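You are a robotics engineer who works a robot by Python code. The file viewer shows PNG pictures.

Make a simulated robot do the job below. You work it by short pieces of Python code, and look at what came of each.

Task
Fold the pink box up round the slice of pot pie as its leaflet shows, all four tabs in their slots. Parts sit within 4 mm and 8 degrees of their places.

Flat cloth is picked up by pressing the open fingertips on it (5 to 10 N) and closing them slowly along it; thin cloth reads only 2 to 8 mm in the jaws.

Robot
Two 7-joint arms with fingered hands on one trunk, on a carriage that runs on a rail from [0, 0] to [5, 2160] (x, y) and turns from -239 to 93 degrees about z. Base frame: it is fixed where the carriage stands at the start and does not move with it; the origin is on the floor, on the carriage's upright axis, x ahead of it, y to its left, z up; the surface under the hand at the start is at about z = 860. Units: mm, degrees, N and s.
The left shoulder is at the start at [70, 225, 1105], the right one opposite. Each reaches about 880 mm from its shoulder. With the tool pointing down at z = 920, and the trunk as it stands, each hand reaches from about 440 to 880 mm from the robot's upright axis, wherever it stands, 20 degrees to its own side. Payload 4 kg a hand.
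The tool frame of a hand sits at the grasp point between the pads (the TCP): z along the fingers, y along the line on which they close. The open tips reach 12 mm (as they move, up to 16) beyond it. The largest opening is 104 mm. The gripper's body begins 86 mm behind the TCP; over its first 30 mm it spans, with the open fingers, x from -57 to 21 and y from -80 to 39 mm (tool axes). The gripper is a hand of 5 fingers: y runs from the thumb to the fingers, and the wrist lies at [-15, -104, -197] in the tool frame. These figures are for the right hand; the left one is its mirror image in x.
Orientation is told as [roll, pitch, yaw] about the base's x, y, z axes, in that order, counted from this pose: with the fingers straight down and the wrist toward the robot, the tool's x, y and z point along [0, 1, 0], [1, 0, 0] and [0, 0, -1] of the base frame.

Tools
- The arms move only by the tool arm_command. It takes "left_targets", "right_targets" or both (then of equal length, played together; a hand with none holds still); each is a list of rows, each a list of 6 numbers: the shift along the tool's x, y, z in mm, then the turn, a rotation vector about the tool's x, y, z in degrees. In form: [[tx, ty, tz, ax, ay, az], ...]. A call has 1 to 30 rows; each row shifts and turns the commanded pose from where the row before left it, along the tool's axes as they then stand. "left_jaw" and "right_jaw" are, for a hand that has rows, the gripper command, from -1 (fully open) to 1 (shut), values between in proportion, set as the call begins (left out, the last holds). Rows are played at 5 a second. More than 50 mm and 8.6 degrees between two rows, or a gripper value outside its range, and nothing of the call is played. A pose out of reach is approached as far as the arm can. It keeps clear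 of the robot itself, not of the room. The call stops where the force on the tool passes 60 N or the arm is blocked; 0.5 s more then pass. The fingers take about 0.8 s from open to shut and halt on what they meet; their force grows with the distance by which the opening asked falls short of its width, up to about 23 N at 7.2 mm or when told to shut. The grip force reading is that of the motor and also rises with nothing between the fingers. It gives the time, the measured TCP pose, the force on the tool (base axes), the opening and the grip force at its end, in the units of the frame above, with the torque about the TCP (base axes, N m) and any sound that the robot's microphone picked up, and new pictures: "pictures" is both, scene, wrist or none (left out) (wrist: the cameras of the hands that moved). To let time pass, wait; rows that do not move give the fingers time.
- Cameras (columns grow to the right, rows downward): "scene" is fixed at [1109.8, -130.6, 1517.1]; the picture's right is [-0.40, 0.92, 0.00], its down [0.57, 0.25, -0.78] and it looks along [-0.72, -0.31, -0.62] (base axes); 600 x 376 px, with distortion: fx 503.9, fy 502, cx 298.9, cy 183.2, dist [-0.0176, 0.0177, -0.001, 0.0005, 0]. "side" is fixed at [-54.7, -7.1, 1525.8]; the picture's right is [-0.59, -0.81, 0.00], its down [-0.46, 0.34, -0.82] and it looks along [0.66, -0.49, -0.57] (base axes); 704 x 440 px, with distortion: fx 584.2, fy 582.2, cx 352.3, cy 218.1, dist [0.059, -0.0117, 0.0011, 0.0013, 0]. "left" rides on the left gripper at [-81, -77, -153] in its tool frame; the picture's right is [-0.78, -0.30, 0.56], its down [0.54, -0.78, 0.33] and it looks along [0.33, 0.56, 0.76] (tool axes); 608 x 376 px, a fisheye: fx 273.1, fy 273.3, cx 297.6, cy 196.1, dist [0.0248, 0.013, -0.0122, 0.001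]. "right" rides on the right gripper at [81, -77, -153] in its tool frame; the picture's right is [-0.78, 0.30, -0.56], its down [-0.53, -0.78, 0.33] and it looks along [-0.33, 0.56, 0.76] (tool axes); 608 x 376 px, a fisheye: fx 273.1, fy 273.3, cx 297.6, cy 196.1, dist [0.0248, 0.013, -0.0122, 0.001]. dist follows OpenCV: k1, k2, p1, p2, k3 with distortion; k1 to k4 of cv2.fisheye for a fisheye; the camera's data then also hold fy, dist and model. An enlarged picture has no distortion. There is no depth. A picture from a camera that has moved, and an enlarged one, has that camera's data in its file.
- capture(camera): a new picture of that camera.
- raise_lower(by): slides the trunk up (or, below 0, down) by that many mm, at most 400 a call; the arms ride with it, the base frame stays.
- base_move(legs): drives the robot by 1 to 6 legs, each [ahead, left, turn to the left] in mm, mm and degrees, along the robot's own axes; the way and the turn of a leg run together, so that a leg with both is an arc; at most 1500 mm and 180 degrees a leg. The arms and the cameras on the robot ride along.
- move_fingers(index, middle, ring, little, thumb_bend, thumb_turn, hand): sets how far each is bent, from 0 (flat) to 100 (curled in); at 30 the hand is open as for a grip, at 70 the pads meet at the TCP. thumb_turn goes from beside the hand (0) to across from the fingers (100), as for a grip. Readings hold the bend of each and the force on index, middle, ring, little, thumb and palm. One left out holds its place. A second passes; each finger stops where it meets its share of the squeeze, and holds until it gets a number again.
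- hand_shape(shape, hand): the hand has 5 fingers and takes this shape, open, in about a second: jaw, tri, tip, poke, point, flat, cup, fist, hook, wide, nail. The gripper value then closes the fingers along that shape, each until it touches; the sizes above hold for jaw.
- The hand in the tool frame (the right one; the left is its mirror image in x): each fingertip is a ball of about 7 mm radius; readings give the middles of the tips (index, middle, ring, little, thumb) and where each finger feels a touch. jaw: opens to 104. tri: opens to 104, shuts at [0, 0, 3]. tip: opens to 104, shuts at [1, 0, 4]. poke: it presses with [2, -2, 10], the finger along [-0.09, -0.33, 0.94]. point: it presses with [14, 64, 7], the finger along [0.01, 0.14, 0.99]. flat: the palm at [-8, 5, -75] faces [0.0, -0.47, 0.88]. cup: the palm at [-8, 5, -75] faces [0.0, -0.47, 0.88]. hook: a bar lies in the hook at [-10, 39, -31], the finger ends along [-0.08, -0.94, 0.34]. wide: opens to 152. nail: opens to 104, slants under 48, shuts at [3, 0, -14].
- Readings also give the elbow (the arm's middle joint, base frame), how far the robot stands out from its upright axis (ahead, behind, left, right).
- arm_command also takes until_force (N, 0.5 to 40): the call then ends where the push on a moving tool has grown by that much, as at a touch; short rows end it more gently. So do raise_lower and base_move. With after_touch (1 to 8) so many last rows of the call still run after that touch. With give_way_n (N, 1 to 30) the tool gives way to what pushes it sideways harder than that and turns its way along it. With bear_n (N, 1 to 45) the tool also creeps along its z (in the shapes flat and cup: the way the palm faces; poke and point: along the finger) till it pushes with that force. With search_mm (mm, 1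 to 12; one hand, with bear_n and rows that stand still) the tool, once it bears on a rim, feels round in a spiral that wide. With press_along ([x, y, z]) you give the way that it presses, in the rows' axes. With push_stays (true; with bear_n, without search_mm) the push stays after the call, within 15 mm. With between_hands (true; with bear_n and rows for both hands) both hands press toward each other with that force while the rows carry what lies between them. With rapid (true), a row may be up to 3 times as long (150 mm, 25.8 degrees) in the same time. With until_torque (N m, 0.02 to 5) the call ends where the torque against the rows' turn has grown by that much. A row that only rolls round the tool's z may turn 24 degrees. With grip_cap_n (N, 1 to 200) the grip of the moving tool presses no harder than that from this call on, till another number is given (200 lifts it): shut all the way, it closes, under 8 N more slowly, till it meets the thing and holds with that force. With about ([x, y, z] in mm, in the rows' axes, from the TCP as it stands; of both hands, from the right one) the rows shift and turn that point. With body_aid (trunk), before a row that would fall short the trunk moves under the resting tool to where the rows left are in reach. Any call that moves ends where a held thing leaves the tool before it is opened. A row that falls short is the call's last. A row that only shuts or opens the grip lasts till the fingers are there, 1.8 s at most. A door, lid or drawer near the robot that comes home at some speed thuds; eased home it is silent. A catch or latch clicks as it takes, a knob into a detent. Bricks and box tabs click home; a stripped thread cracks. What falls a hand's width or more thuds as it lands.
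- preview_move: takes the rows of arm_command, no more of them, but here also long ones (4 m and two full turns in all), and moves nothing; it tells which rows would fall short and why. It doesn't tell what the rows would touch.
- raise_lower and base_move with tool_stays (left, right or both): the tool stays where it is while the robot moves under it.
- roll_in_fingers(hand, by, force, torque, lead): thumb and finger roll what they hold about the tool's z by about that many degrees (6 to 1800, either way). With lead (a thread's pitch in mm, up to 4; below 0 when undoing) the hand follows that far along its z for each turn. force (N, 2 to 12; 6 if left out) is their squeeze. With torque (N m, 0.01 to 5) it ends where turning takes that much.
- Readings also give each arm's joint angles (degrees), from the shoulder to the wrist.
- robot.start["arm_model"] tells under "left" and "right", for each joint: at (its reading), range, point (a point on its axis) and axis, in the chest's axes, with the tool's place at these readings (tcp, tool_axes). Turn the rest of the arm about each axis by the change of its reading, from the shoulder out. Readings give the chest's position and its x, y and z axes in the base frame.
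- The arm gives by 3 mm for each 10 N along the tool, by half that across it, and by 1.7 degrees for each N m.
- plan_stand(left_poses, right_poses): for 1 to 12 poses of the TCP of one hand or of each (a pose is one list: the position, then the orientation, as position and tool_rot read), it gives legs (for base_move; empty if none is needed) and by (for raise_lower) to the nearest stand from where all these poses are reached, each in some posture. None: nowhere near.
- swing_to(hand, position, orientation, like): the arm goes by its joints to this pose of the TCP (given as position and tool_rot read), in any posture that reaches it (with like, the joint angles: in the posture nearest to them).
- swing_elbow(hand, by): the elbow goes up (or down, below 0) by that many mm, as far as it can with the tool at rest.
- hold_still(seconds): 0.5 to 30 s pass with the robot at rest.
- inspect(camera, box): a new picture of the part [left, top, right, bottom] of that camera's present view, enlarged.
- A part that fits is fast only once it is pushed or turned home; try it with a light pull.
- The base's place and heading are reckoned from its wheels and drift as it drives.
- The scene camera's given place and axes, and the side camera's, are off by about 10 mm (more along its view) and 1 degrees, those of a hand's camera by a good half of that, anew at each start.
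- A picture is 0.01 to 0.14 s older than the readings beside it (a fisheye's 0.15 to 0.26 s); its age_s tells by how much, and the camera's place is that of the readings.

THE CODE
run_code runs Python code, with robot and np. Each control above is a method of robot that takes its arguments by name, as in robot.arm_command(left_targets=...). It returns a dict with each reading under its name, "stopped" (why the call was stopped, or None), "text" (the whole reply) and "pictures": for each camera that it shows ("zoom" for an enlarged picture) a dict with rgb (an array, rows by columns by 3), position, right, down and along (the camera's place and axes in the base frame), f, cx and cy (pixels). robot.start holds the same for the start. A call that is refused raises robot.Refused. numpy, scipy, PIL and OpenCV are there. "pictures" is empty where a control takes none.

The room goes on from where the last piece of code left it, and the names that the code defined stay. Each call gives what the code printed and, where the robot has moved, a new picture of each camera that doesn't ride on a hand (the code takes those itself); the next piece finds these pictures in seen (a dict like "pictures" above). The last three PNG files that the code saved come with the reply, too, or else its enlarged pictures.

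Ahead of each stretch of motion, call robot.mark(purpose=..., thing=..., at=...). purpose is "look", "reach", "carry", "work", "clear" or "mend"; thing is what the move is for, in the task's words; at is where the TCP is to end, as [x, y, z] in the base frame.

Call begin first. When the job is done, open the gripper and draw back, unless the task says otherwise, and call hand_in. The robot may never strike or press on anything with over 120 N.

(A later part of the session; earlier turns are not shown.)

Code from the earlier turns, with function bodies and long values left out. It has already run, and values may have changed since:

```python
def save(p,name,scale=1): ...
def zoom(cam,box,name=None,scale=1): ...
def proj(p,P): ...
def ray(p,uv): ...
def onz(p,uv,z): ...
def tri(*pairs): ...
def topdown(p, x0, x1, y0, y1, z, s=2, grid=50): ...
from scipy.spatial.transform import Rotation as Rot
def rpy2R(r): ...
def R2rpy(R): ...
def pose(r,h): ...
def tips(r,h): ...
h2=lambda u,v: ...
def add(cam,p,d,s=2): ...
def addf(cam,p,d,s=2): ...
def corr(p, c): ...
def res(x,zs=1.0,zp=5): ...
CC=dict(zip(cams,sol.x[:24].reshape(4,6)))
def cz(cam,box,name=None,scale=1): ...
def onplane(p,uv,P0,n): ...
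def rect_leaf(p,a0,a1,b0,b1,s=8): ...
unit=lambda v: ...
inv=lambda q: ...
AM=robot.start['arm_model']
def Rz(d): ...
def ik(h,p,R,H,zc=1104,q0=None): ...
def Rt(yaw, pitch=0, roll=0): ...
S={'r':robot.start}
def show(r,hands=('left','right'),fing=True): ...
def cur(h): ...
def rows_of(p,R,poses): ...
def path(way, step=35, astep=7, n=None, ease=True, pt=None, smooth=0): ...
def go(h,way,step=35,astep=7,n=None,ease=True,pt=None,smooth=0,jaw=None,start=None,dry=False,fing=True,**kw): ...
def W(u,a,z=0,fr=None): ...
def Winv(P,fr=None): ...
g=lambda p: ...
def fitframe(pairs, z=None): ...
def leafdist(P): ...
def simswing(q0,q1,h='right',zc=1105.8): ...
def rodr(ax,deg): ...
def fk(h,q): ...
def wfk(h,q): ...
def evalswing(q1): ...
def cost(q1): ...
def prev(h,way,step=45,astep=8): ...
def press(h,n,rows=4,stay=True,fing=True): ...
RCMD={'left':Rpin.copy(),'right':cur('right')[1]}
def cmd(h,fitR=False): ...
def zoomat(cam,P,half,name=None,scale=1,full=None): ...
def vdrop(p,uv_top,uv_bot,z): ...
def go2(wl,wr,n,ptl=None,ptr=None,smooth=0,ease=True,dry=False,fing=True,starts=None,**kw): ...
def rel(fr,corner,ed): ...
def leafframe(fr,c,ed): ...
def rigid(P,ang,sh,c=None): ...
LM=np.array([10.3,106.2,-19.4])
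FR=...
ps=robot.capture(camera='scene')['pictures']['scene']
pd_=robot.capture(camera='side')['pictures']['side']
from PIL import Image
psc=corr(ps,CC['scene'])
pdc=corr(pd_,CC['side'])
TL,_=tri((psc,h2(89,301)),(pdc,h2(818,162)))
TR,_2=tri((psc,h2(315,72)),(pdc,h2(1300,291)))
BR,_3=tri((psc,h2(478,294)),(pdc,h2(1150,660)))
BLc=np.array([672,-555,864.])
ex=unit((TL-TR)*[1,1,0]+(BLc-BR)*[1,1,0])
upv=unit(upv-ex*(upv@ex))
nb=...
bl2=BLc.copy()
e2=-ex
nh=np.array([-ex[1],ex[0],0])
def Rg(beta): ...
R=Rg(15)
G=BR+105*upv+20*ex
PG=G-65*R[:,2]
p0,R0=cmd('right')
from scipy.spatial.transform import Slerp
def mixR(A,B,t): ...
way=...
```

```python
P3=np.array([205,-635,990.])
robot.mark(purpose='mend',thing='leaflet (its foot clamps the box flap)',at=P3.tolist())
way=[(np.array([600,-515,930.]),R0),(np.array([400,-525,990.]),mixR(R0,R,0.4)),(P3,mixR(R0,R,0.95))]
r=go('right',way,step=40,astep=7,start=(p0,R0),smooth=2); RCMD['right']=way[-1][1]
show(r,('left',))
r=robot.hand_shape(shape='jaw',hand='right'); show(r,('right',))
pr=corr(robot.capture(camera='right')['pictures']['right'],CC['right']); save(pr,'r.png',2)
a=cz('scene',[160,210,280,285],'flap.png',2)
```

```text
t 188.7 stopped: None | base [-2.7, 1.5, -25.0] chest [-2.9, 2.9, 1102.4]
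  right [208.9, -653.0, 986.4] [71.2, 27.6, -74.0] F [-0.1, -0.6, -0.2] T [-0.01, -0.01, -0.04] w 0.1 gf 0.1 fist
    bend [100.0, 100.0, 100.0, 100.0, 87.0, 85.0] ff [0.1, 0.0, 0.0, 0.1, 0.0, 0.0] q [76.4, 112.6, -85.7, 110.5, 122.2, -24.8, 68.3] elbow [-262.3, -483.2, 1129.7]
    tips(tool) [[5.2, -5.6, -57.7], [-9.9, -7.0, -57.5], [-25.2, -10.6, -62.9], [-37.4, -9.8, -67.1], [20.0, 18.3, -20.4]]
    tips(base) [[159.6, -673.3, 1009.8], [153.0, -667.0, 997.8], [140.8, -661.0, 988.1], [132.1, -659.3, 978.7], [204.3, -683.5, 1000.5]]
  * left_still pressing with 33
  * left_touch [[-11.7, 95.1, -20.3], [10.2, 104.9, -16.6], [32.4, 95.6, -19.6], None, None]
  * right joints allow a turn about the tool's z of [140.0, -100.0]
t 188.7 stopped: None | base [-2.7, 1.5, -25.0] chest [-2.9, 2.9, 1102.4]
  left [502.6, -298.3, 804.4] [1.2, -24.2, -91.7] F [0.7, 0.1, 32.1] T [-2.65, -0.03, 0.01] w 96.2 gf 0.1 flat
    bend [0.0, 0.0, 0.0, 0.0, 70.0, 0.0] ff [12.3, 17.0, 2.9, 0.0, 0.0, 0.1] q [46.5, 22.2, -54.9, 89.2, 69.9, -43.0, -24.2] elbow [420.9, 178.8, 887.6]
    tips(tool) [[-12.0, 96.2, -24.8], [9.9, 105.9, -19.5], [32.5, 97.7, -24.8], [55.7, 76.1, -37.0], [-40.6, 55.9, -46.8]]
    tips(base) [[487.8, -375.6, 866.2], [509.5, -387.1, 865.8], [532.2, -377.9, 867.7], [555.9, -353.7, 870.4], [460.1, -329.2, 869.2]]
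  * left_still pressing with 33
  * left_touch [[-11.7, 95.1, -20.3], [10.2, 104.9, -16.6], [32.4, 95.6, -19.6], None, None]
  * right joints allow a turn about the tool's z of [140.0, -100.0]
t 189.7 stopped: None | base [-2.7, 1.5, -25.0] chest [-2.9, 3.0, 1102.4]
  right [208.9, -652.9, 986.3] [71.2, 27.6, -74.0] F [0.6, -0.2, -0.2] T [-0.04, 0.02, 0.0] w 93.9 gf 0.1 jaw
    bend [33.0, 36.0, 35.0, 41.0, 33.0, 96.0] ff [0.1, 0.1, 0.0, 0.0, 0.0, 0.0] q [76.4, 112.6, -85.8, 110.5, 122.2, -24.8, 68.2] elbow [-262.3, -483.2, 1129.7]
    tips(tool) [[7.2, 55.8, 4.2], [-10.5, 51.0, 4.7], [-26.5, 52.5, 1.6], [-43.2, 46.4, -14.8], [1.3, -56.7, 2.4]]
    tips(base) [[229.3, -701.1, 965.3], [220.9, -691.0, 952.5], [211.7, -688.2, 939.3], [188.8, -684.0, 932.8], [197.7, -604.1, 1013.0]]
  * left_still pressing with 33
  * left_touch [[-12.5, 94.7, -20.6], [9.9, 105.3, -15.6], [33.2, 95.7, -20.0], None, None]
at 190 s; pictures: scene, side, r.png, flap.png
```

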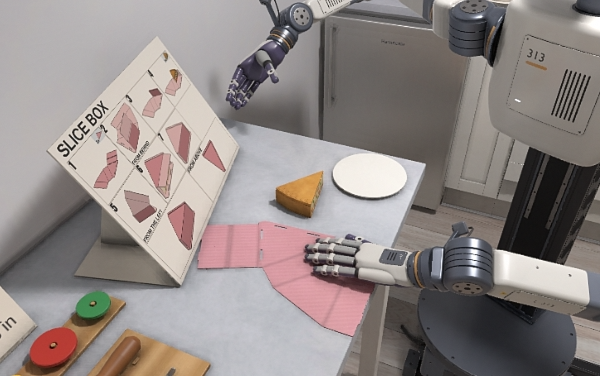

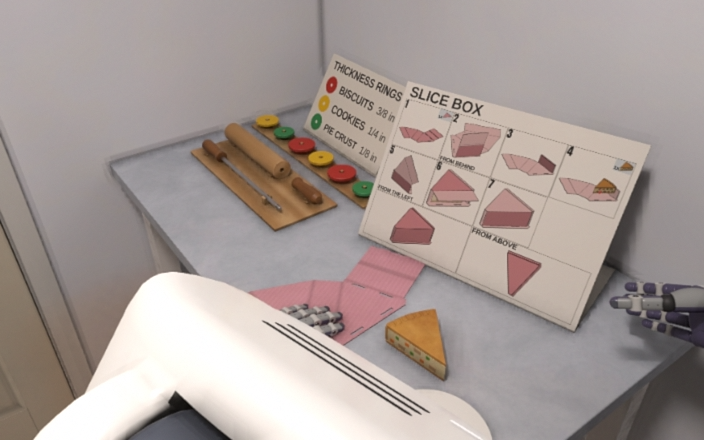

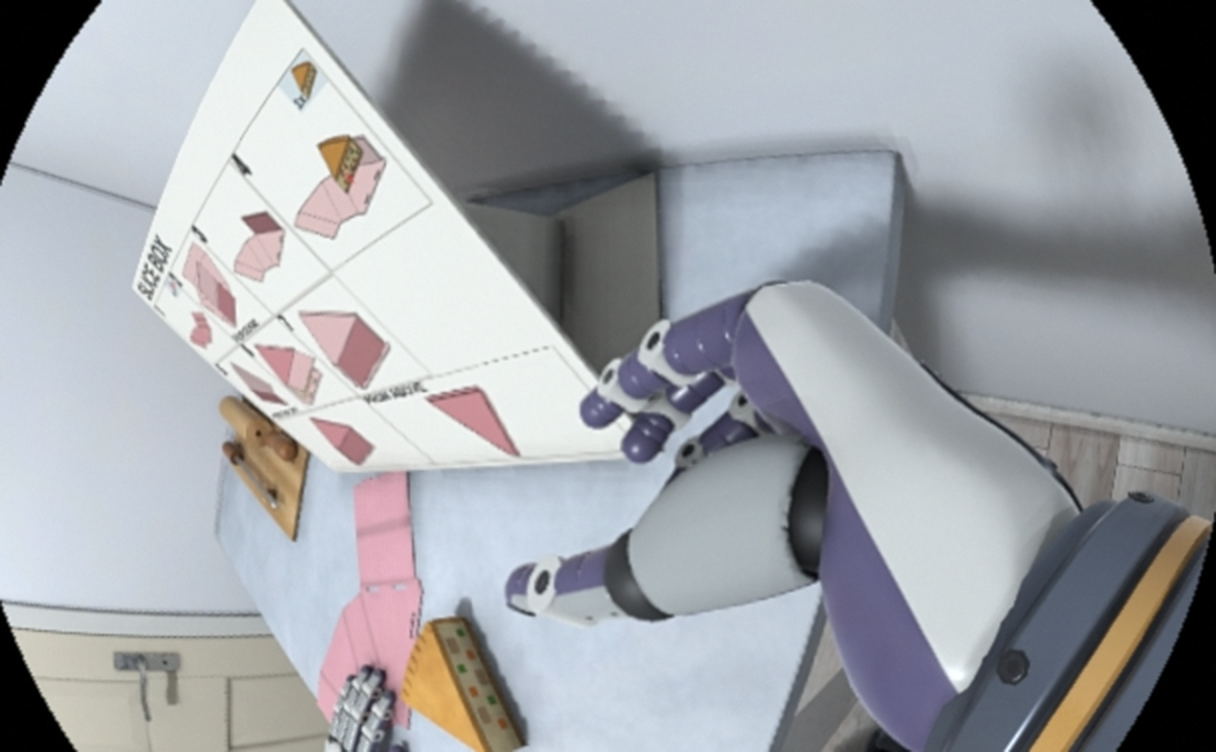

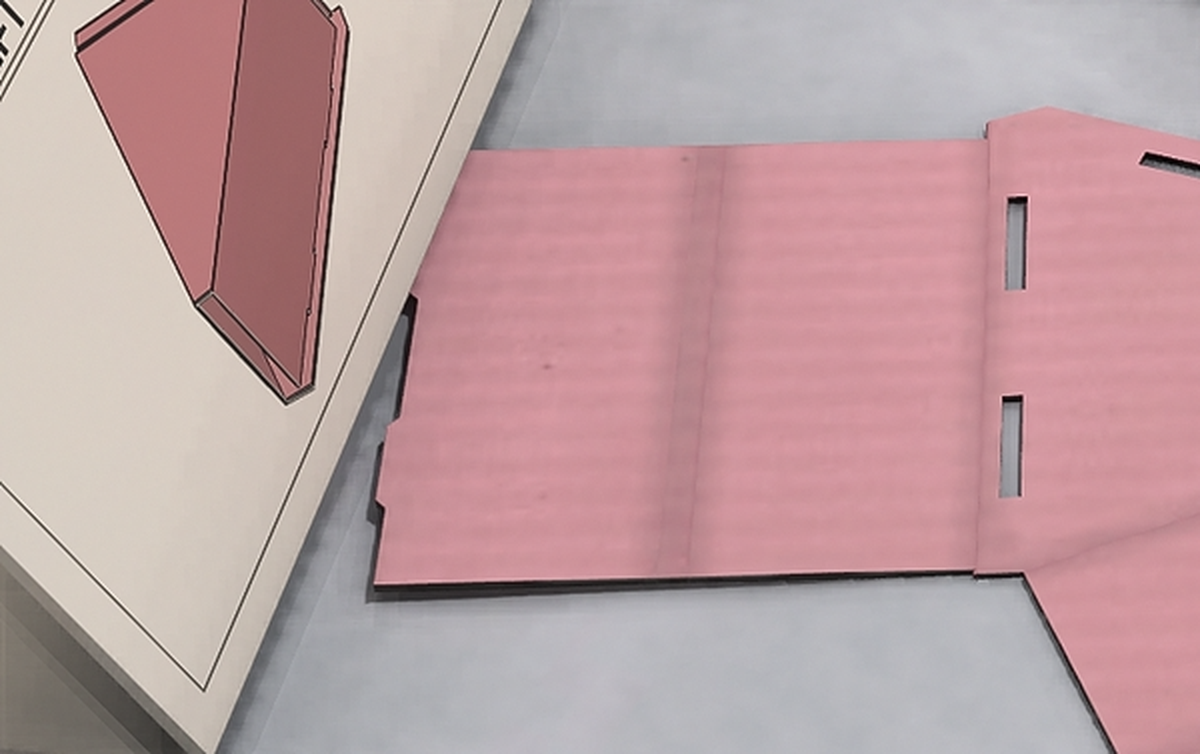

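```python
R=Rg(15); G=BR+105*upv+22*ex-1.5*nb; PG=G-62*R[:,2]
robot.mark(purpose='mend',thing='leaflet (grip its right edge)',at=G.tolist())
r=go('right',[(PG+8*nb,R),(G-35*R[:,2],R),(G,R)],step=22,astep=6,jaw=-0.15,smooth=1); RCMD['right']=R
pr=corr(robot.capture(camera='right')['pictures']['right'],CC['right']); save(pr,'r.png',2)
print((tips(r,'right')-BR)@np.stack([ex,upv,nb],1))
```

```text
t 193.3 stopped: None | base [-2.7, 1.5, -25.0] chest [-2.9, 3.0, 1102.4]
  right [304.7, -710.6, 953.4] [75.2, 29.7, -75.0] F [0.3, -0.9, 0.2] T [0.02, 0.0, 0.03] w 59.0 gf 0.1 jaw
    bend [47.0, 47.0, 46.0, 47.0, 47.0, 100.0] ff [0.1, 0.0, 0.1, 0.0, 0.0, 0.0] q [76.2, 93.5, -88.5, 93.2, 121.9, -19.5, 71.7] elbow [-174.7, -543.7, 1101.5]
    tips(tool) [[5.7, 37.5, 4.5], [-11.3, 37.0, 4.5], [-26.7, 37.3, 0.3], [-41.9, 39.9, -12.1], [1.0, -36.7, 3.3]]
    tips(base) [[319.3, -742.6, 938.6], [312.9, -735.5, 924.6], [303.5, -731.2, 912.4], [287.2, -732.0, 901.1], [299.8, -679.0, 971.7]]
  * left_still pressing with 33
  * left_touch [[-11.9, 94.4, -21.5], [11.3, 103.9, -16.3], [33.5, 94.7, -18.8], None, None]
  * right joints allow a turn about the tool's z of [120.0, 0.0]
[[ 28.46 108.75 -40.18]
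 [ 24.12  92.31 -39.65]
 [ 16.12  78.5  -39.93]
 [  0.25  66.96 -42.51]
 [ 26.09 104.64  34.03]]
at 193 s; pictures: scene, side, r.png
```

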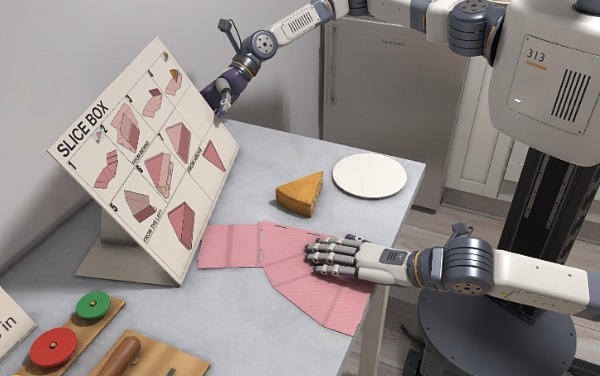

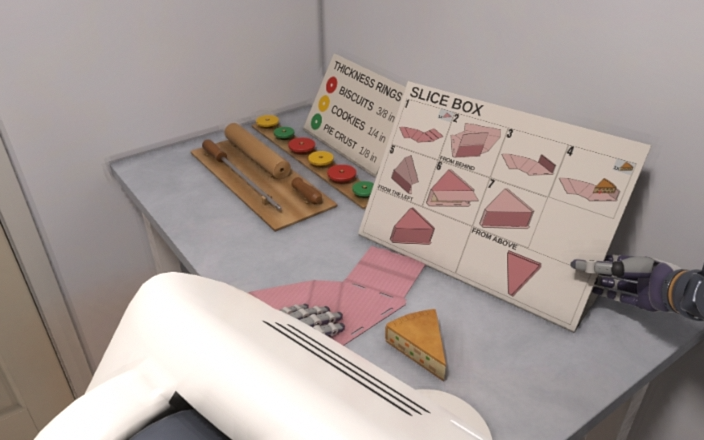

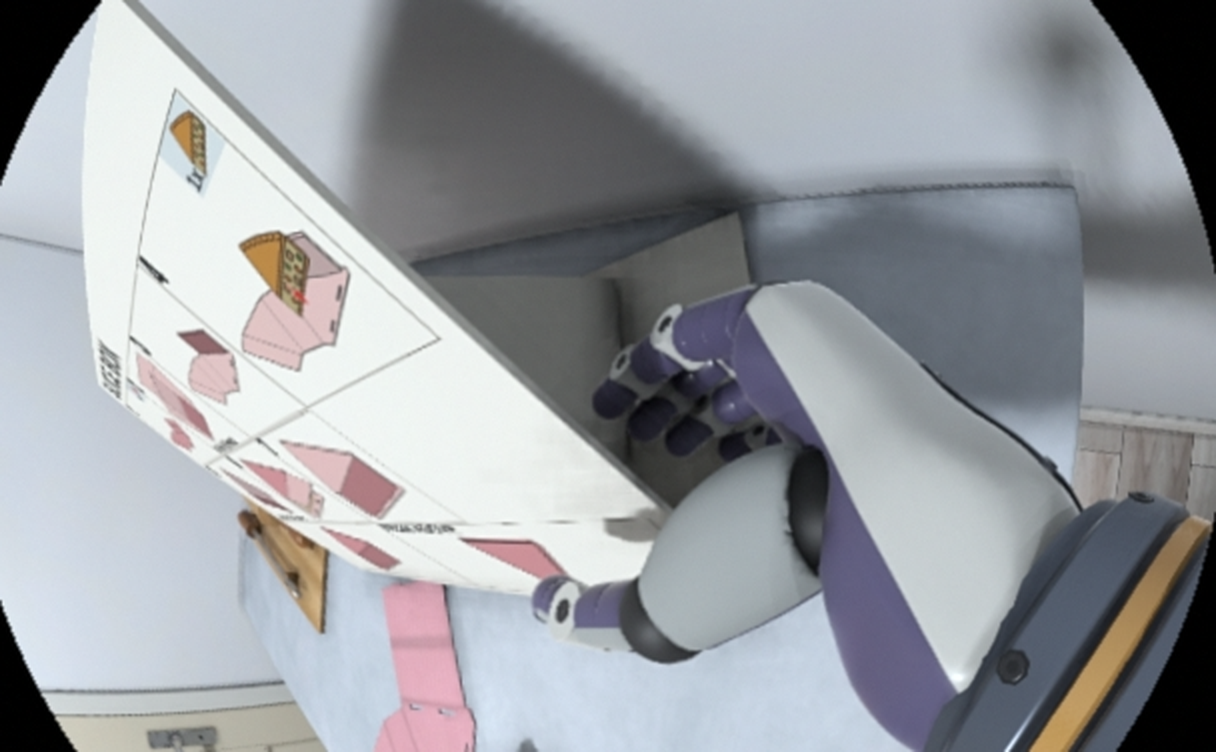

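```python
print('rear right',onz(pr,h2(738,213),863),'wall',onz(pr,h2(745,203),860),onz(pr,h2(900,187),860),onz(pr,h2(1072,186),860),onz(pr,h2(430,260),860))
G2=G+8*ex+0.5*nb
r=go('right',[(G2,R)],n=2,fing=False)
r=robot.arm_command(right_targets=[[0]*6]*4,right_jaw=1); show(r,('right',))
print((tips(r,'right')-BR)@np.stack([ex,upv,nb],1))
```

```text
rear right [ 320.28 -847.39  863.  ] wall [ 318.49 -854.13  860.  ] [ 238.65 -854.49  860.  ] [ 162.51 -852.02  860.  ] [ 634.64 -853.87  860.  ]
t 196.4 stopped: None | base [-2.7, 1.5, -25.0] chest [-2.9, 3.0, 1102.4]
  right [309.4, -708.3, 954.0] [74.9, 29.5, -75.1] F [0.0, -0.4, -0.1] T [0.01, -0.01, 0.01] w 59.0 gf 0.1 jaw
  * left_still pressing with 33
  * left_touch [[-12.2, 95.6, -20.4], [11.2, 104.8, -16.0], [33.0, 96.2, -19.8], None, None]
  * right joints allow a turn about the tool's z of [120.0, 0.0]
t 199.9 stopped: None | base [-2.7, 1.5, -25.0] chest [-3.0, 3.2, 1102.4]
  right [311.5, -707.8, 955.6] [75.1, 29.3, -75.0] F [1.5, 0.5, 0.9] T [-0.11, -0.09, 0.06] w 0.1 gf 23.4 jaw
    bend [71.0, 71.0, 71.0, 71.0, 70.0, 100.0] ff [9.6, 6.8, 2.5, 2.0, 21.5, 0.0] q [75.9, 92.8, -87.7, 93.6, 118.4, -19.3, 74.9] elbow [-168.5, -545.4, 1102.2]
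    tips(tool) [[6.7, 4.0, 2.9], [-11.5, 4.2, 4.2], [-27.4, 5.4, 0.3], [-42.1, 5.0, -12.7], [0.0, -7.6, 2.8]]
    tips(base) [[317.5, -712.7, 958.6], [312.0, -705.3, 942.9], [302.8, -701.5, 929.8], [285.6, -700.3, 920.5], [312.3, -700.4, 958.7]]
  * left_mean force [-0.07, -0.04, 31.99]
  * left_still pressing with 33
  * left_touch [[-11.7, 94.0, -20.2], [10.3, 103.9, -16.6], [31.3, 96.0, -19.6], None, None]
  * right_mean force [0.02, 0.21, 0.12]
  * right_touch [[7.4, -0.4, 3.1], [-12.0, -0.1, 3.6], [-26.8, -1.2, -0.6], [-42.6, -1.2, -12.5], [-0.2, -2.8, 2.2]]
  * right joints allow a turn about the tool's z of [120.0, 0.0]
[[ 34.47 111.65  -4.73]
 [ 31.04  93.72  -5.02]
 [ 23.18  79.37  -6.3 ]
 [  6.84  68.51  -5.96]
 [ 32.65 105.14   6.84]]
at 200 s; pictures: scene, side
```

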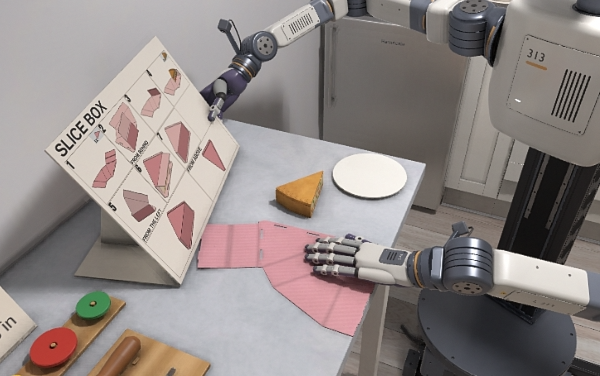

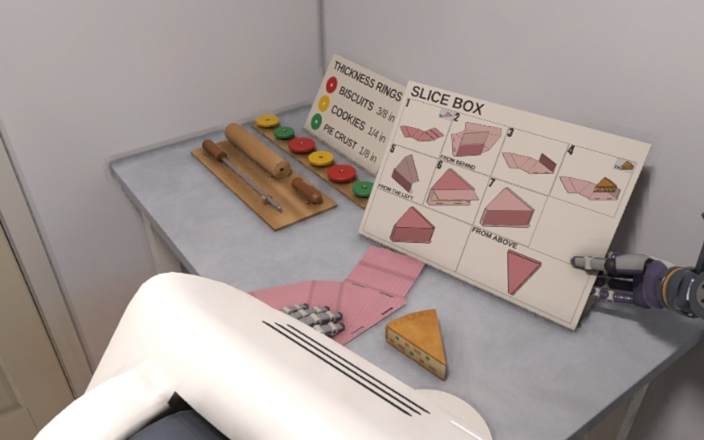

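```python
pl,Rl=cmd('left'); prr,Rr=cur('right'); Rr=RCMD['right']
d=np.array([0,48,0.])
robot.mark(purpose='mend',thing='pink box blank and leaflet (slide both off the wall)',at=(prr+d).tolist())
r=go2([(pl+d+[0,3,0],Rl)],[(prr+d,Rr)],n=12,starts=((pl,Rl),(prr,Rr)))
a=cz('scene',[160,210,280,285],'flap.png',2)
```

```text
cmd left [ 501.8 -294.4  776.3] [  0. -18. -92.] fit [ -0.6 -19.1 -91.1] minus measured [  0.5   4.  -28.9]
t 202.9 stopped: None | base [-2.7, 1.6, -25.0] chest [-3.7, -0.4, 1102.0]
  left [500.6, -251.5, 804.8] [1.2, -23.7, -91.7] F [0.8, -8.7, 34.1] T [-2.34, 0.0, 0.13] w 0.3 gf 0.0 flat
    bend [0.0, 0.0, 1.0, 0.0, 70.0, 0.0] ff [13.3, 16.1, 4.4, 0.0, 0.1, 0.0] q [43.6, 29.5, -53.2, 96.6, 72.0, -43.7, -24.3] elbow [416.7, 220.9, 889.9]
    tips(tool) [[-11.2, 96.8, -25.3], [10.6, 105.5, -20.2], [32.5, 97.4, -23.9], [55.7, 76.1, -37.0], [-40.6, 55.9, -46.8]]
    tips(base) [[486.5, -329.7, 866.7], [508.1, -340.2, 865.9], [530.2, -331.7, 866.5], [553.9, -307.4, 870.3], [458.1, -283.0, 869.3]]
  right [308.9, -662.1, 953.0] [75.0, 29.3, -75.0] F [-2.6, -1.5, -0.2] T [-0.18, -0.12, 0.05] w 0.1 gf 23.3 jaw
    bend [71.0, 71.0, 71.0, 72.0, 70.0, 100.0] ff [9.4, 6.9, 3.5, 2.3, 22.0, 0.0] q [72.2, 96.2, -85.2, 104.4, 96.8, -15.8, 97.8] elbow [-186.1, -535.2, 1108.8]
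    tips(tool) [[6.6, 5.3, 3.0], [-12.2, 5.5, 4.3], [-27.4, 5.4, 0.3], [-41.8, 3.9, -12.9], [0.0, -7.6, 2.8]]
    tips(base) [[315.3, -668.0, 955.3], [309.5, -660.4, 939.1], [300.2, -655.9, 927.2], [282.6, -653.9, 918.8], [309.7, -654.7, 956.1]]
  * left_touch [[-11.4, 95.4, -20.9], [11.0, 105.1, -16.2], [31.3, 94.5, -20.0], None, None]
  * right_touch [[6.5, 0.5, 3.0], [-12.0, -0.3, 4.4], [-27.1, -0.4, 0.4], [-40.7, -0.4, -13.5], [-1.5, -3.0, 2.9]]
  * left joints allow a turn about the tool's z of [160.0, -130.0]
  * right joints allow a turn about the tool's z of [140.0, -360.0]
at 203 s; pictures: scene, side, flap.png
```

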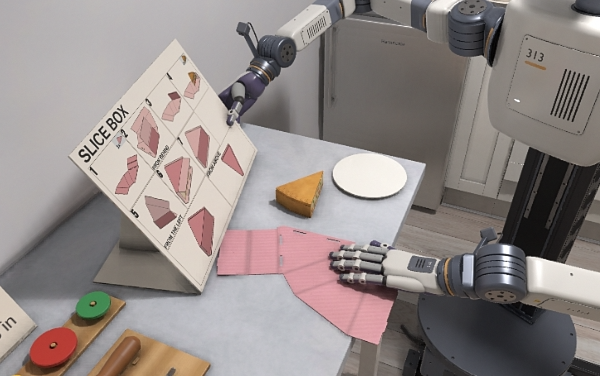

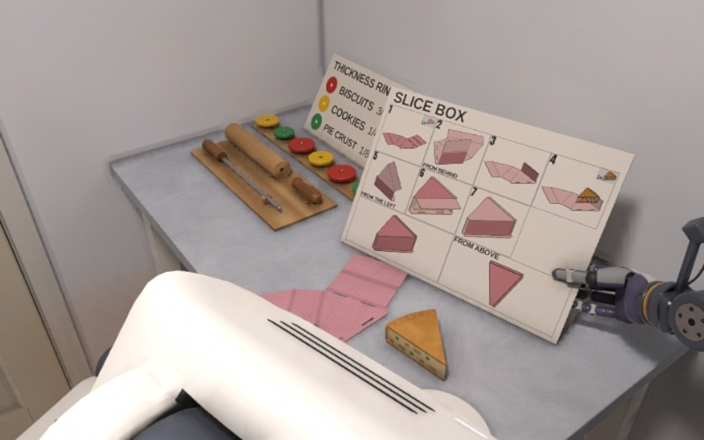

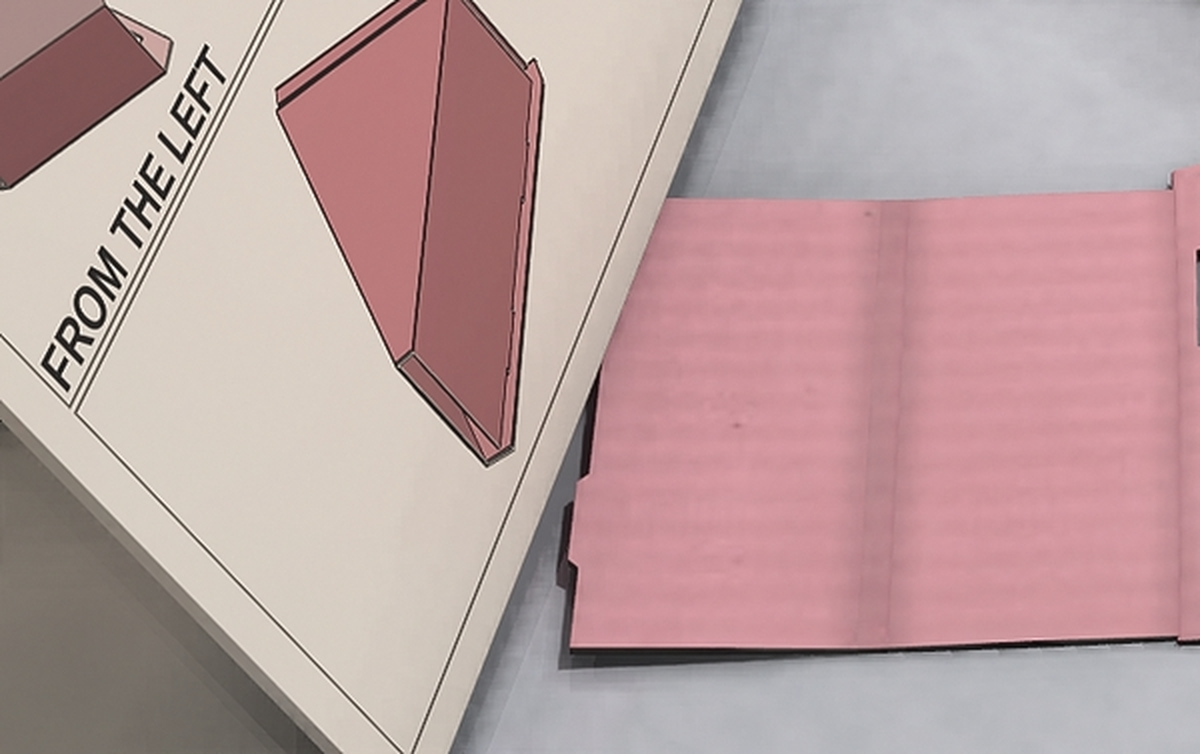

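```python
prr,Rr=prr+d,Rr
piv=np.array([555,-541,865.])
def turned(p,R,piv,a,sh=(0,0,0)): return piv+Rz(a)@(p-piv)+np.array(sh,float),Rz(a)@R
way=[turned(prr,Rr,piv,a,-nh*a*0.3) for a in (3,6,9,11)]
robot.mark(purpose='mend',thing='leaflet (lever its foot off the box flap)',at=way[-1][0].tolist())
r=go('right',way,n=12,start=(prr,Rr),until_force=18,ease=False); RCMD['right']=way[-1][1]
show(r,('left',),False)
a=cz('scene',[170,210,290,285],'flap.png',2)
```

```text
t 205.8 stopped: None | base [-2.7, 1.5, -25.0] chest [-3.7, 1.9, 1105.7]
  right [338.9, -707.4, 953.9] [74.9, 29.4, -63.9] F [-2.3, 0.0, -0.9] T [-0.1, -0.01, -0.03] w 0.1 gf 23.2 jaw
    bend [72.0, 71.0, 71.0, 72.0, 72.0, 100.0] ff [7.1, 7.3, 2.3, 0.7, 17.2, 0.0] q [75.4, 85.4, -86.0, 81.3, 140.4, -30.7, 47.8] elbow [-127.4, -559.7, 1093.9]
    tips(tool) [[6.5, 3.3, 1.2], [-9.5, 4.2, 3.5], [-27.7, 3.0, -0.5], [-41.8, 3.9, -12.9], [0.3, -2.9, 1.1]]
    tips(base) [[344.0, -711.4, 957.5], [339.1, -705.8, 943.1], [327.4, -701.4, 929.2], [311.4, -704.4, 919.8], [338.8, -704.6, 955.3]]
  * left_touch [[-11.3, 94.3, -23.3], [10.0, 105.4, -18.8], [33.2, 95.8, -22.8], [55.4, 74.2, -30.9], None]
  * right_touch [[6.0, 1.2, 2.6], [-10.1, 0.2, 10.5], [-29.1, -1.1, 3.5], [-42.0, -0.7, -12.6], [0.4, -2.5, 1.0]]
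  * right joints allow a turn about the tool's z of [90.0, -10.0]
t 205.8 stopped: None | base [-2.7, 1.5, -25.0] chest [-3.7, 1.9, 1105.7]
  left [499.9, -248.1, 802.8] [1.1, -24.0, -91.8] F [0.4, -0.1, 31.4] T [-2.54, 0.02, 0.01] w 95.8 gf 0.0 flat
  * left_touch [[-11.3, 94.3, -23.3], [10.0, 105.4, -18.8], [33.2, 95.8, -22.8], [55.4, 74.2, -30.9], None]
  * right_touch [[6.0, 1.2, 2.6], [-10.1, 0.2, 10.5], [-29.1, -1.1, 3.5], [-42.0, -0.7, -12.6], [0.4, -2.5, 1.0]]
  * right joints allow a turn about the tool's z of [90.0, -10.0]
at 206 s; pictures: scene, side, flap.png
```

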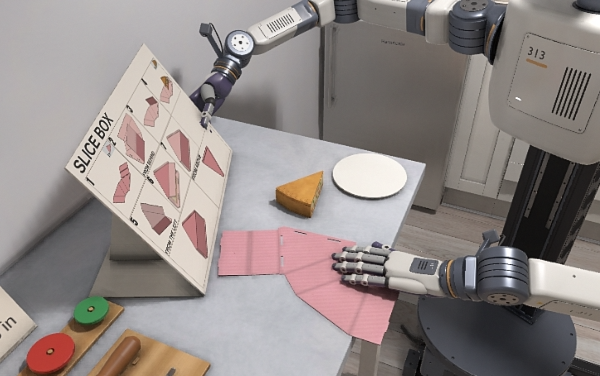

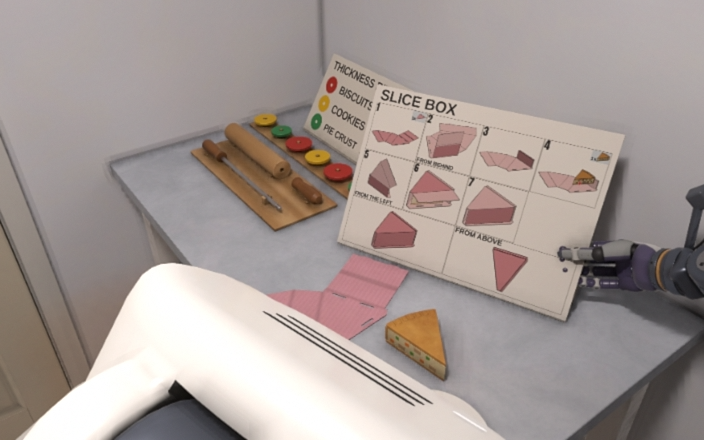

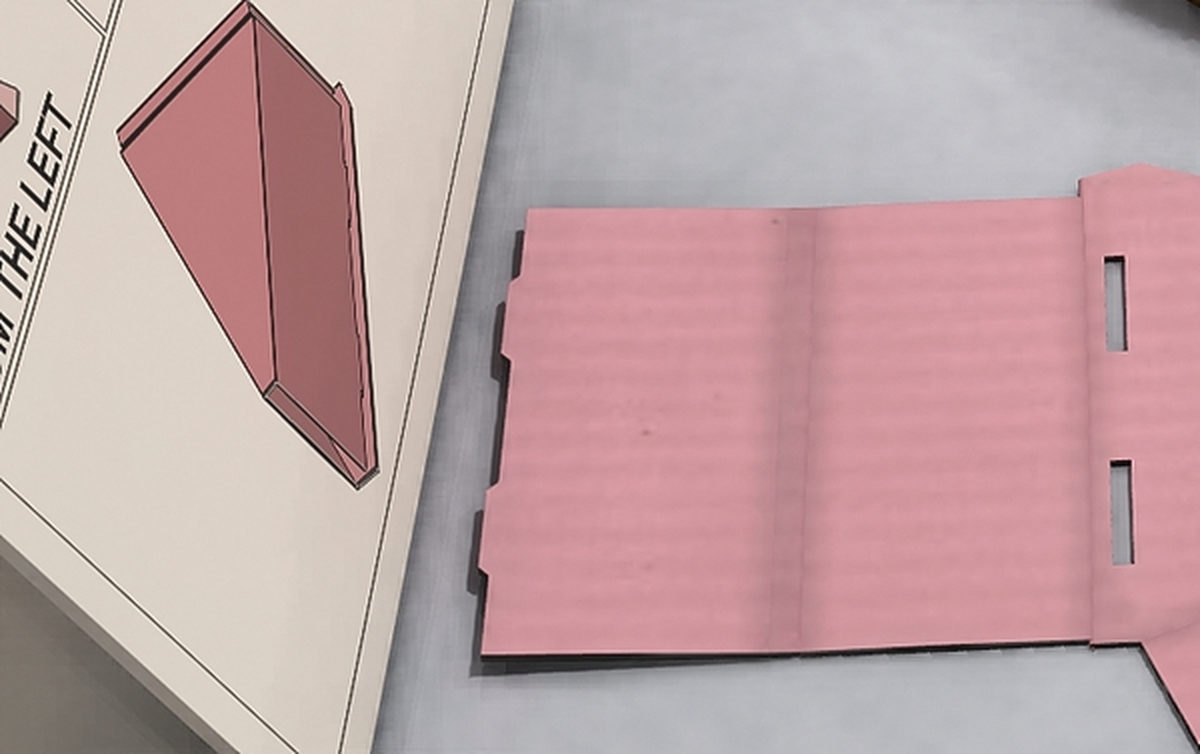

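```python
a1=cz('side',[520,215,680,315],'grip.png',2)
a2=cz('scene',[0,230,230,374],'ring.png',2)
pr=corr(robot.capture(camera='right')['pictures']['right'],CC['right']); save(pr,'r.png',2)
```

```text
at 206 s; pictures: grip.png, ring.png, r.png
```

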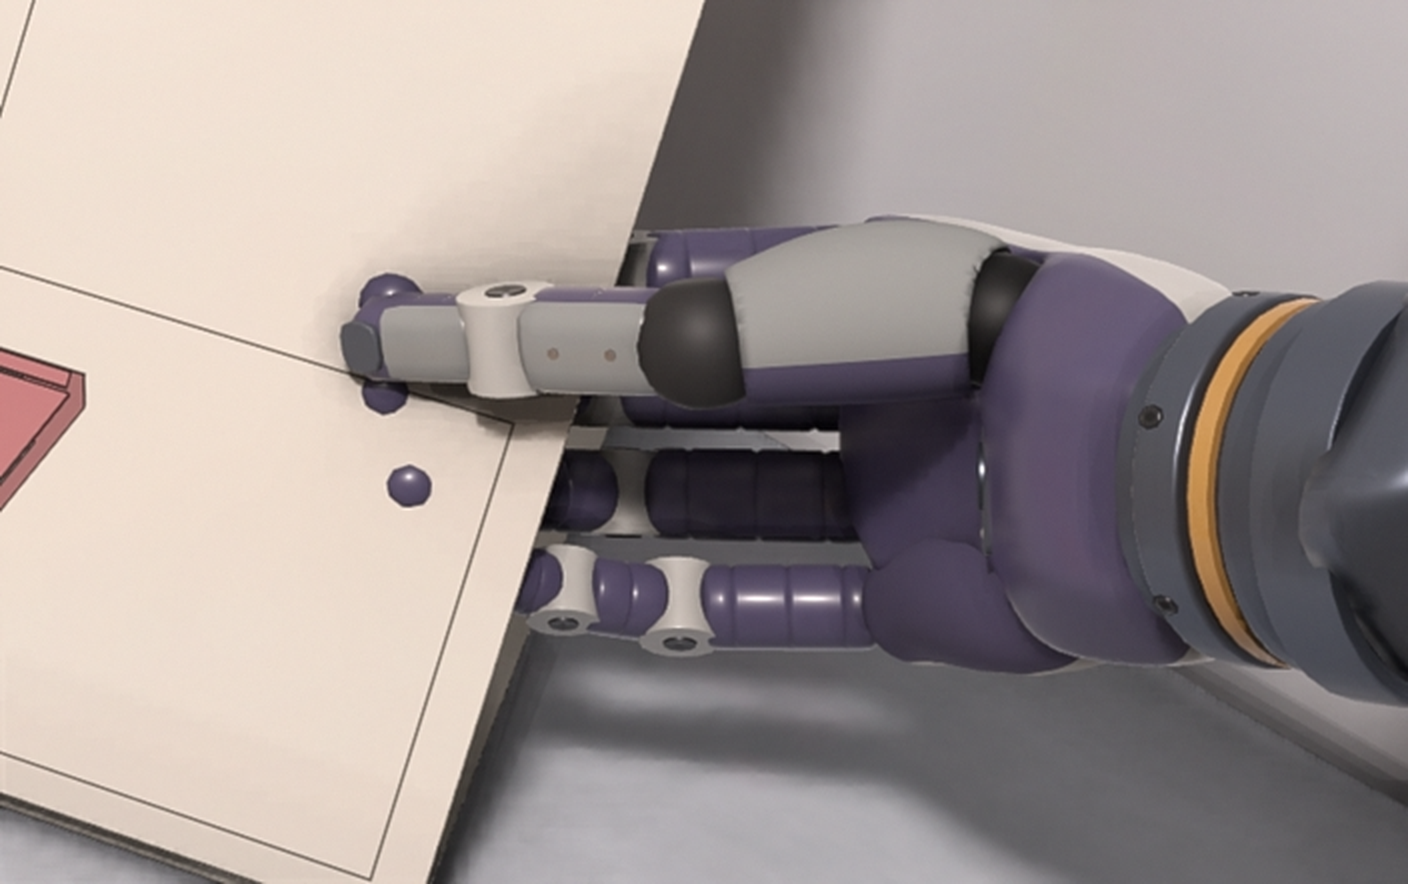

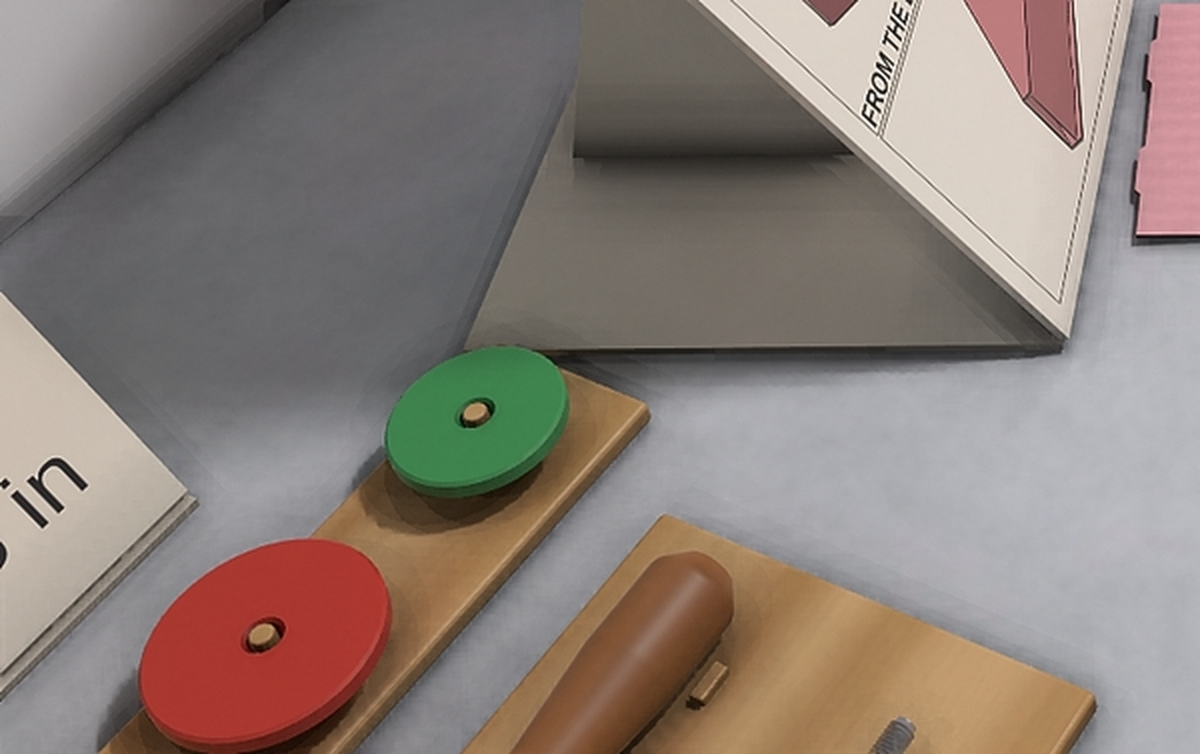

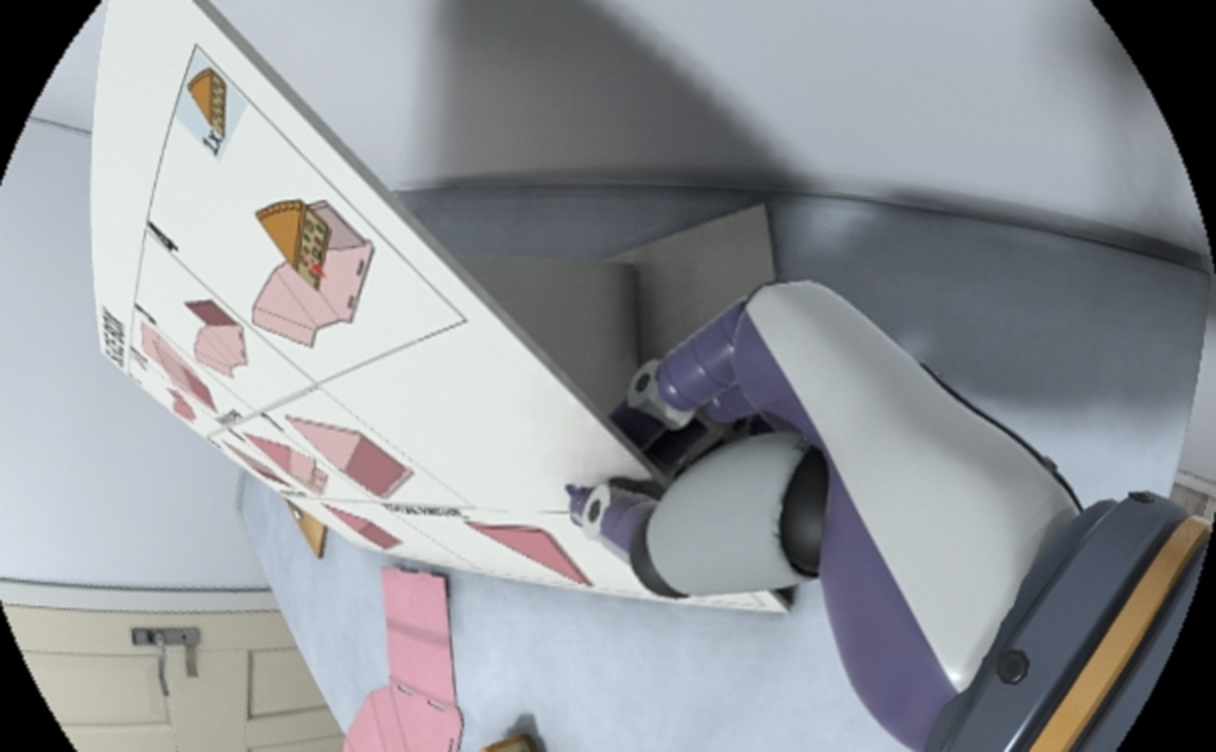

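```python
def leafpose(pic=None):
    global bl2,ex,nh,e2
    return None
FL=onz(a2,h2(1066,342),862); RL=onz(a2,h2(466,348),863); print('front-left',FL,'rear-left',RL,'angle',np.degrees(np.arctan2(*(FL-RL)[1::-1]))-90)
print('ring board corner',onz(a2,h2(650,412),866))
pa,Ra=way[-1]
pb=pa+[-32,6,0]; Rb=Rz(-8)@Ra
robot.mark(purpose='mend',thing='leaflet (back to its place)',at=pb.tolist())
r=go('right',[(pb,Rb)],n=6,start=(pa,Ra),jaw=1,grip_cap_n=14); RCMD['right']=Rb
a2=cz('scene',[0,230,230,374],'ring.png',2)
```

```text
front-left [ 671.88 -504.1   862.  ] rear-left [ 749.44 -677.13  863.  ] angle 24.14342595517182
ring board corner [ 748.02 -604.94  866.  ]
t 207.6 stopped: None | base [-2.7, 1.5, -25.0] chest [-3.4, 2.0, 1105.8]
  right [306.9, -700.9, 956.0] [75.2, 29.8, -71.8] F [0.1, 0.4, 0.2] T [-0.18, -0.06, 0.08] w 0.1 gf 14.0 jaw
    bend [71.0, 71.0, 71.0, 71.0, 72.0, 100.0] ff [1.7, 3.4, 2.6, 2.8, 10.1, 0.1] q [74.0, 93.1, -86.6, 92.8, 128.7, -21.1, 63.9] elbow [-173.5, -544.9, 1108.0]
    tips(tool) [[5.9, 3.3, 2.7], [-10.2, 2.5, 3.1], [-27.7, 3.0, -0.5], [-42.1, 5.1, -12.0], [0.2, -3.8, 1.9]]
    tips(base) [[312.5, -704.7, 958.7], [306.3, -697.8, 945.5], [296.4, -693.2, 931.4], [281.2, -694.3, 920.8], [307.6, -697.0, 957.6]]
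  * left_touch [[-12.5, 96.6, -23.1], [9.8, 105.8, -18.2], [33.1, 96.5, -21.0], [55.5, 73.7, -31.7], [-39.9, 53.0, -41.6]]
  * right_touch [[5.7, 1.3, 3.1], [-11.8, -0.9, 6.3], [-28.6, 1.7, 1.2], [-41.9, 0.7, -13.9], [-0.5, -1.8, 2.7]]
  * right joints allow a turn about the tool's z of [110.0, 0.0]
at 208 s; pictures: scene, side, ring.png
```

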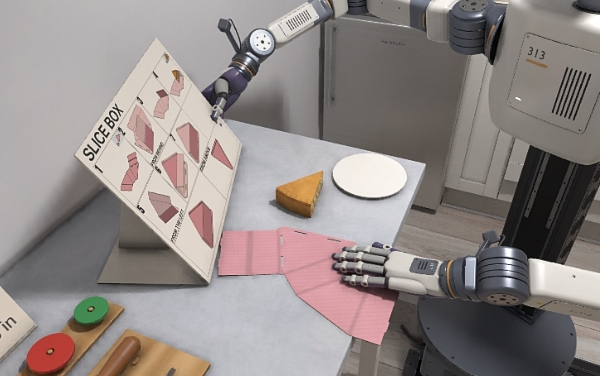

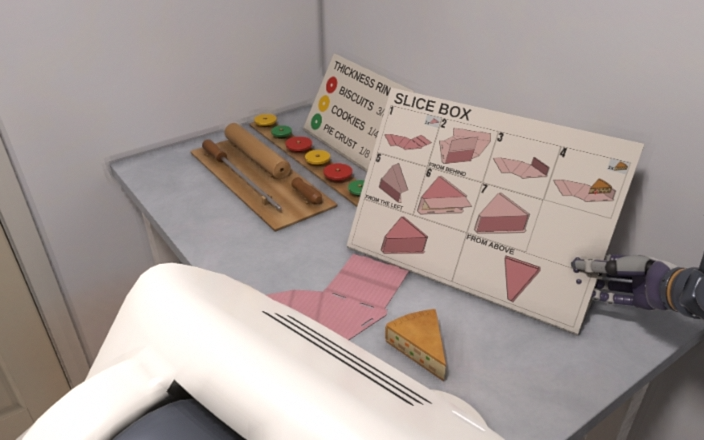

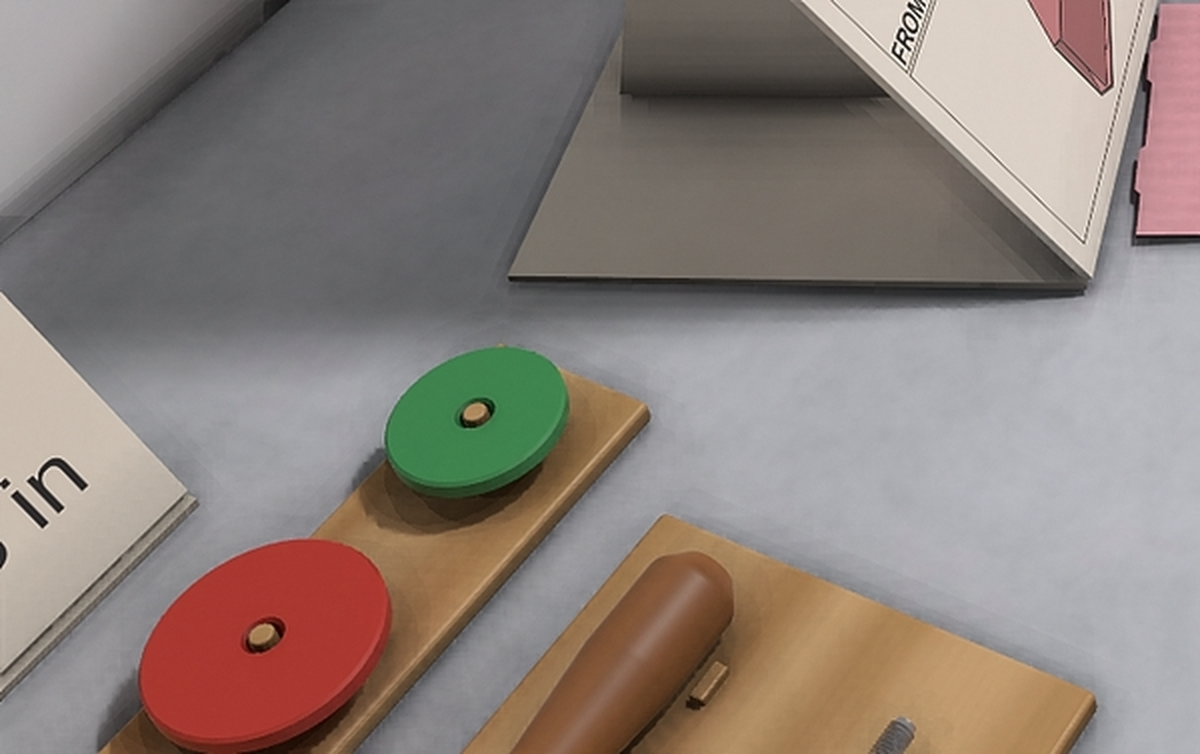

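```python
FL=onz(a2,h2(1090,280),865); RL=onz(a2,h2(509,278),863); angL=np.degrees(np.arctan2(*(FL-RL)[1::-1]))-90; print('front-left',FL,'rear-left',RL,'angle',angL)
def Lpt(FLp,ang,s,h,off=0):
    e=Rz(ang)@[1,0,0]; n=Rz(ang)@[0,1,0]; return np.r_[FLp[:2],0]-s*e-n*((h-864)*np.tan(np.radians(29.4))-off/np.cos(np.radians(29.4)))+[0,0,h]
LMa=np.array(LM)
RlA=Rt(-76,-12)
c0=Lpt(FL,angL,100,888,7+12)
pl,Rl=cmd('left',True)
way=[(pl+[0,0,42],Rt(-90,-17)),(c0-RlA@LMa,RlA)]
print(c0, ik('left',Lpt(np.array([666,-602.]),-4,100,888,6)-RlA@LMa,RlA,-25,q0=S['r']['left_joint angles']))
robot.mark(purpose='mend',thing='leaflet (reach its lower left to push it back)',at=way[-1][0].tolist())
r=go('left',way,step=28,start=(pl,Rl),smooth=1); RCMD['left']=RlA
print(tips(r,'left')[1]-c0)
```

```text
front-left [ 649.22 -508.87  865.  ] rear-left [ 721.5  -684.43  863.  ] angle 22.37742924611348
  cmd left [ 501.3 -243.5  775.5] [ -0.1 -18.7 -91.9] fit [ -0.1 -18.7 -91.9] minus measured [  1.5   3.4 -26.3]
[ 553.6  -539.27  888.  ] (array([ 78.05, -18.16, -78.86,  28.04,  78.2 , -38.16,  -8.76]), np.float64(0.018727179687374387), np.float64(4.841233857491087), array([ 387.56,  -69.97, 1042.1 ]))
t 210.5 stopped: None | base [-2.7, 1.5, -25.0] chest [0.0, 0.4, 1104.1]
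  left [518.2, -443.8, 848.3] [0.6, -11.4, -75.9] F [0.3, 0.3, 1.0] T [-0.01, -0.03, 0.01] w 95.8 gf 0.0 flat
    bend [1.0, 0.0, 0.0, 0.0, 32.0, 0.0] ff [0.1, 0.0, 0.1, 0.1, 0.1, 0.0] q [66.8, -4.0, -64.3, 59.4, 51.5, -51.2, 5.0] elbow [423.5, 5.5, 979.9]
    tips(tool) [[-12.1, 95.6, -24.1], [11.0, 106.2, -19.5], [32.7, 98.4, -23.5], [54.9, 76.7, -36.6], [-40.7, 56.5, -47.0]]
    tips(base) [[527.9, -533.1, 890.7], [553.1, -538.4, 888.5], [572.0, -524.9, 891.1], [587.6, -496.3, 899.9], [489.5, -498.6, 905.1]]
  * right_touch [[5.0, 0.0, 2.8], [-15.0, 0.4, 9.8], [-29.2, -0.3, 4.2], [-42.2, -0.3, -13.0], [0.0, -3.4, 1.5]]
  * left joints allow a turn about the tool's z of [40.0, -60.0]
[-0.51  0.9   0.52]
at 210 s; pictures: scene, side
```

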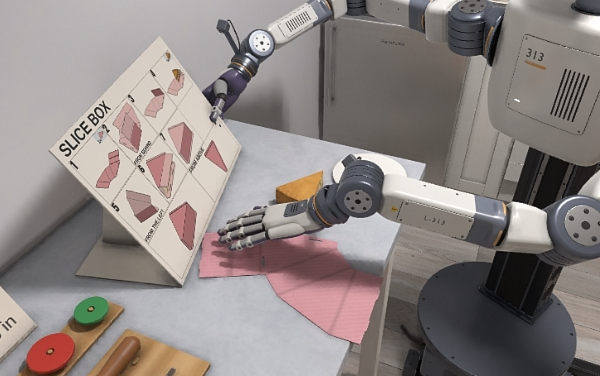

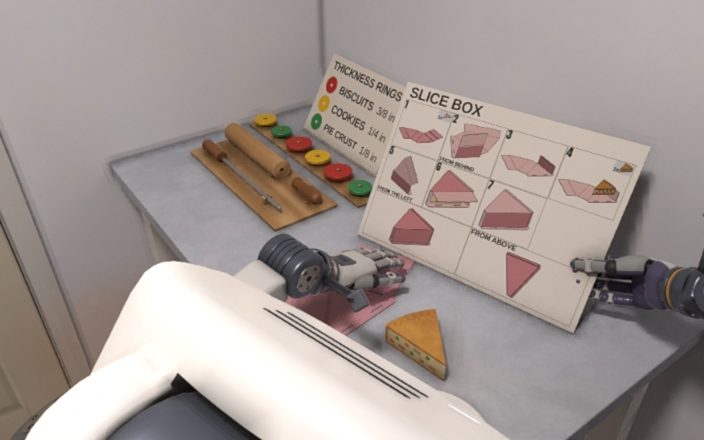

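```python
a=cz('scene',[160,215,280,290],'flap.png',2)
pl_=corr(robot.capture(camera='left')['pictures']['left'],CC['left']); save(pl_,'l.png',2)
b=zoomat('left',[540,-585,865],45,'lz.png',2,full=pl_)
```

```text
at 210 s; pictures: flap.png, l.png, lz.png
```

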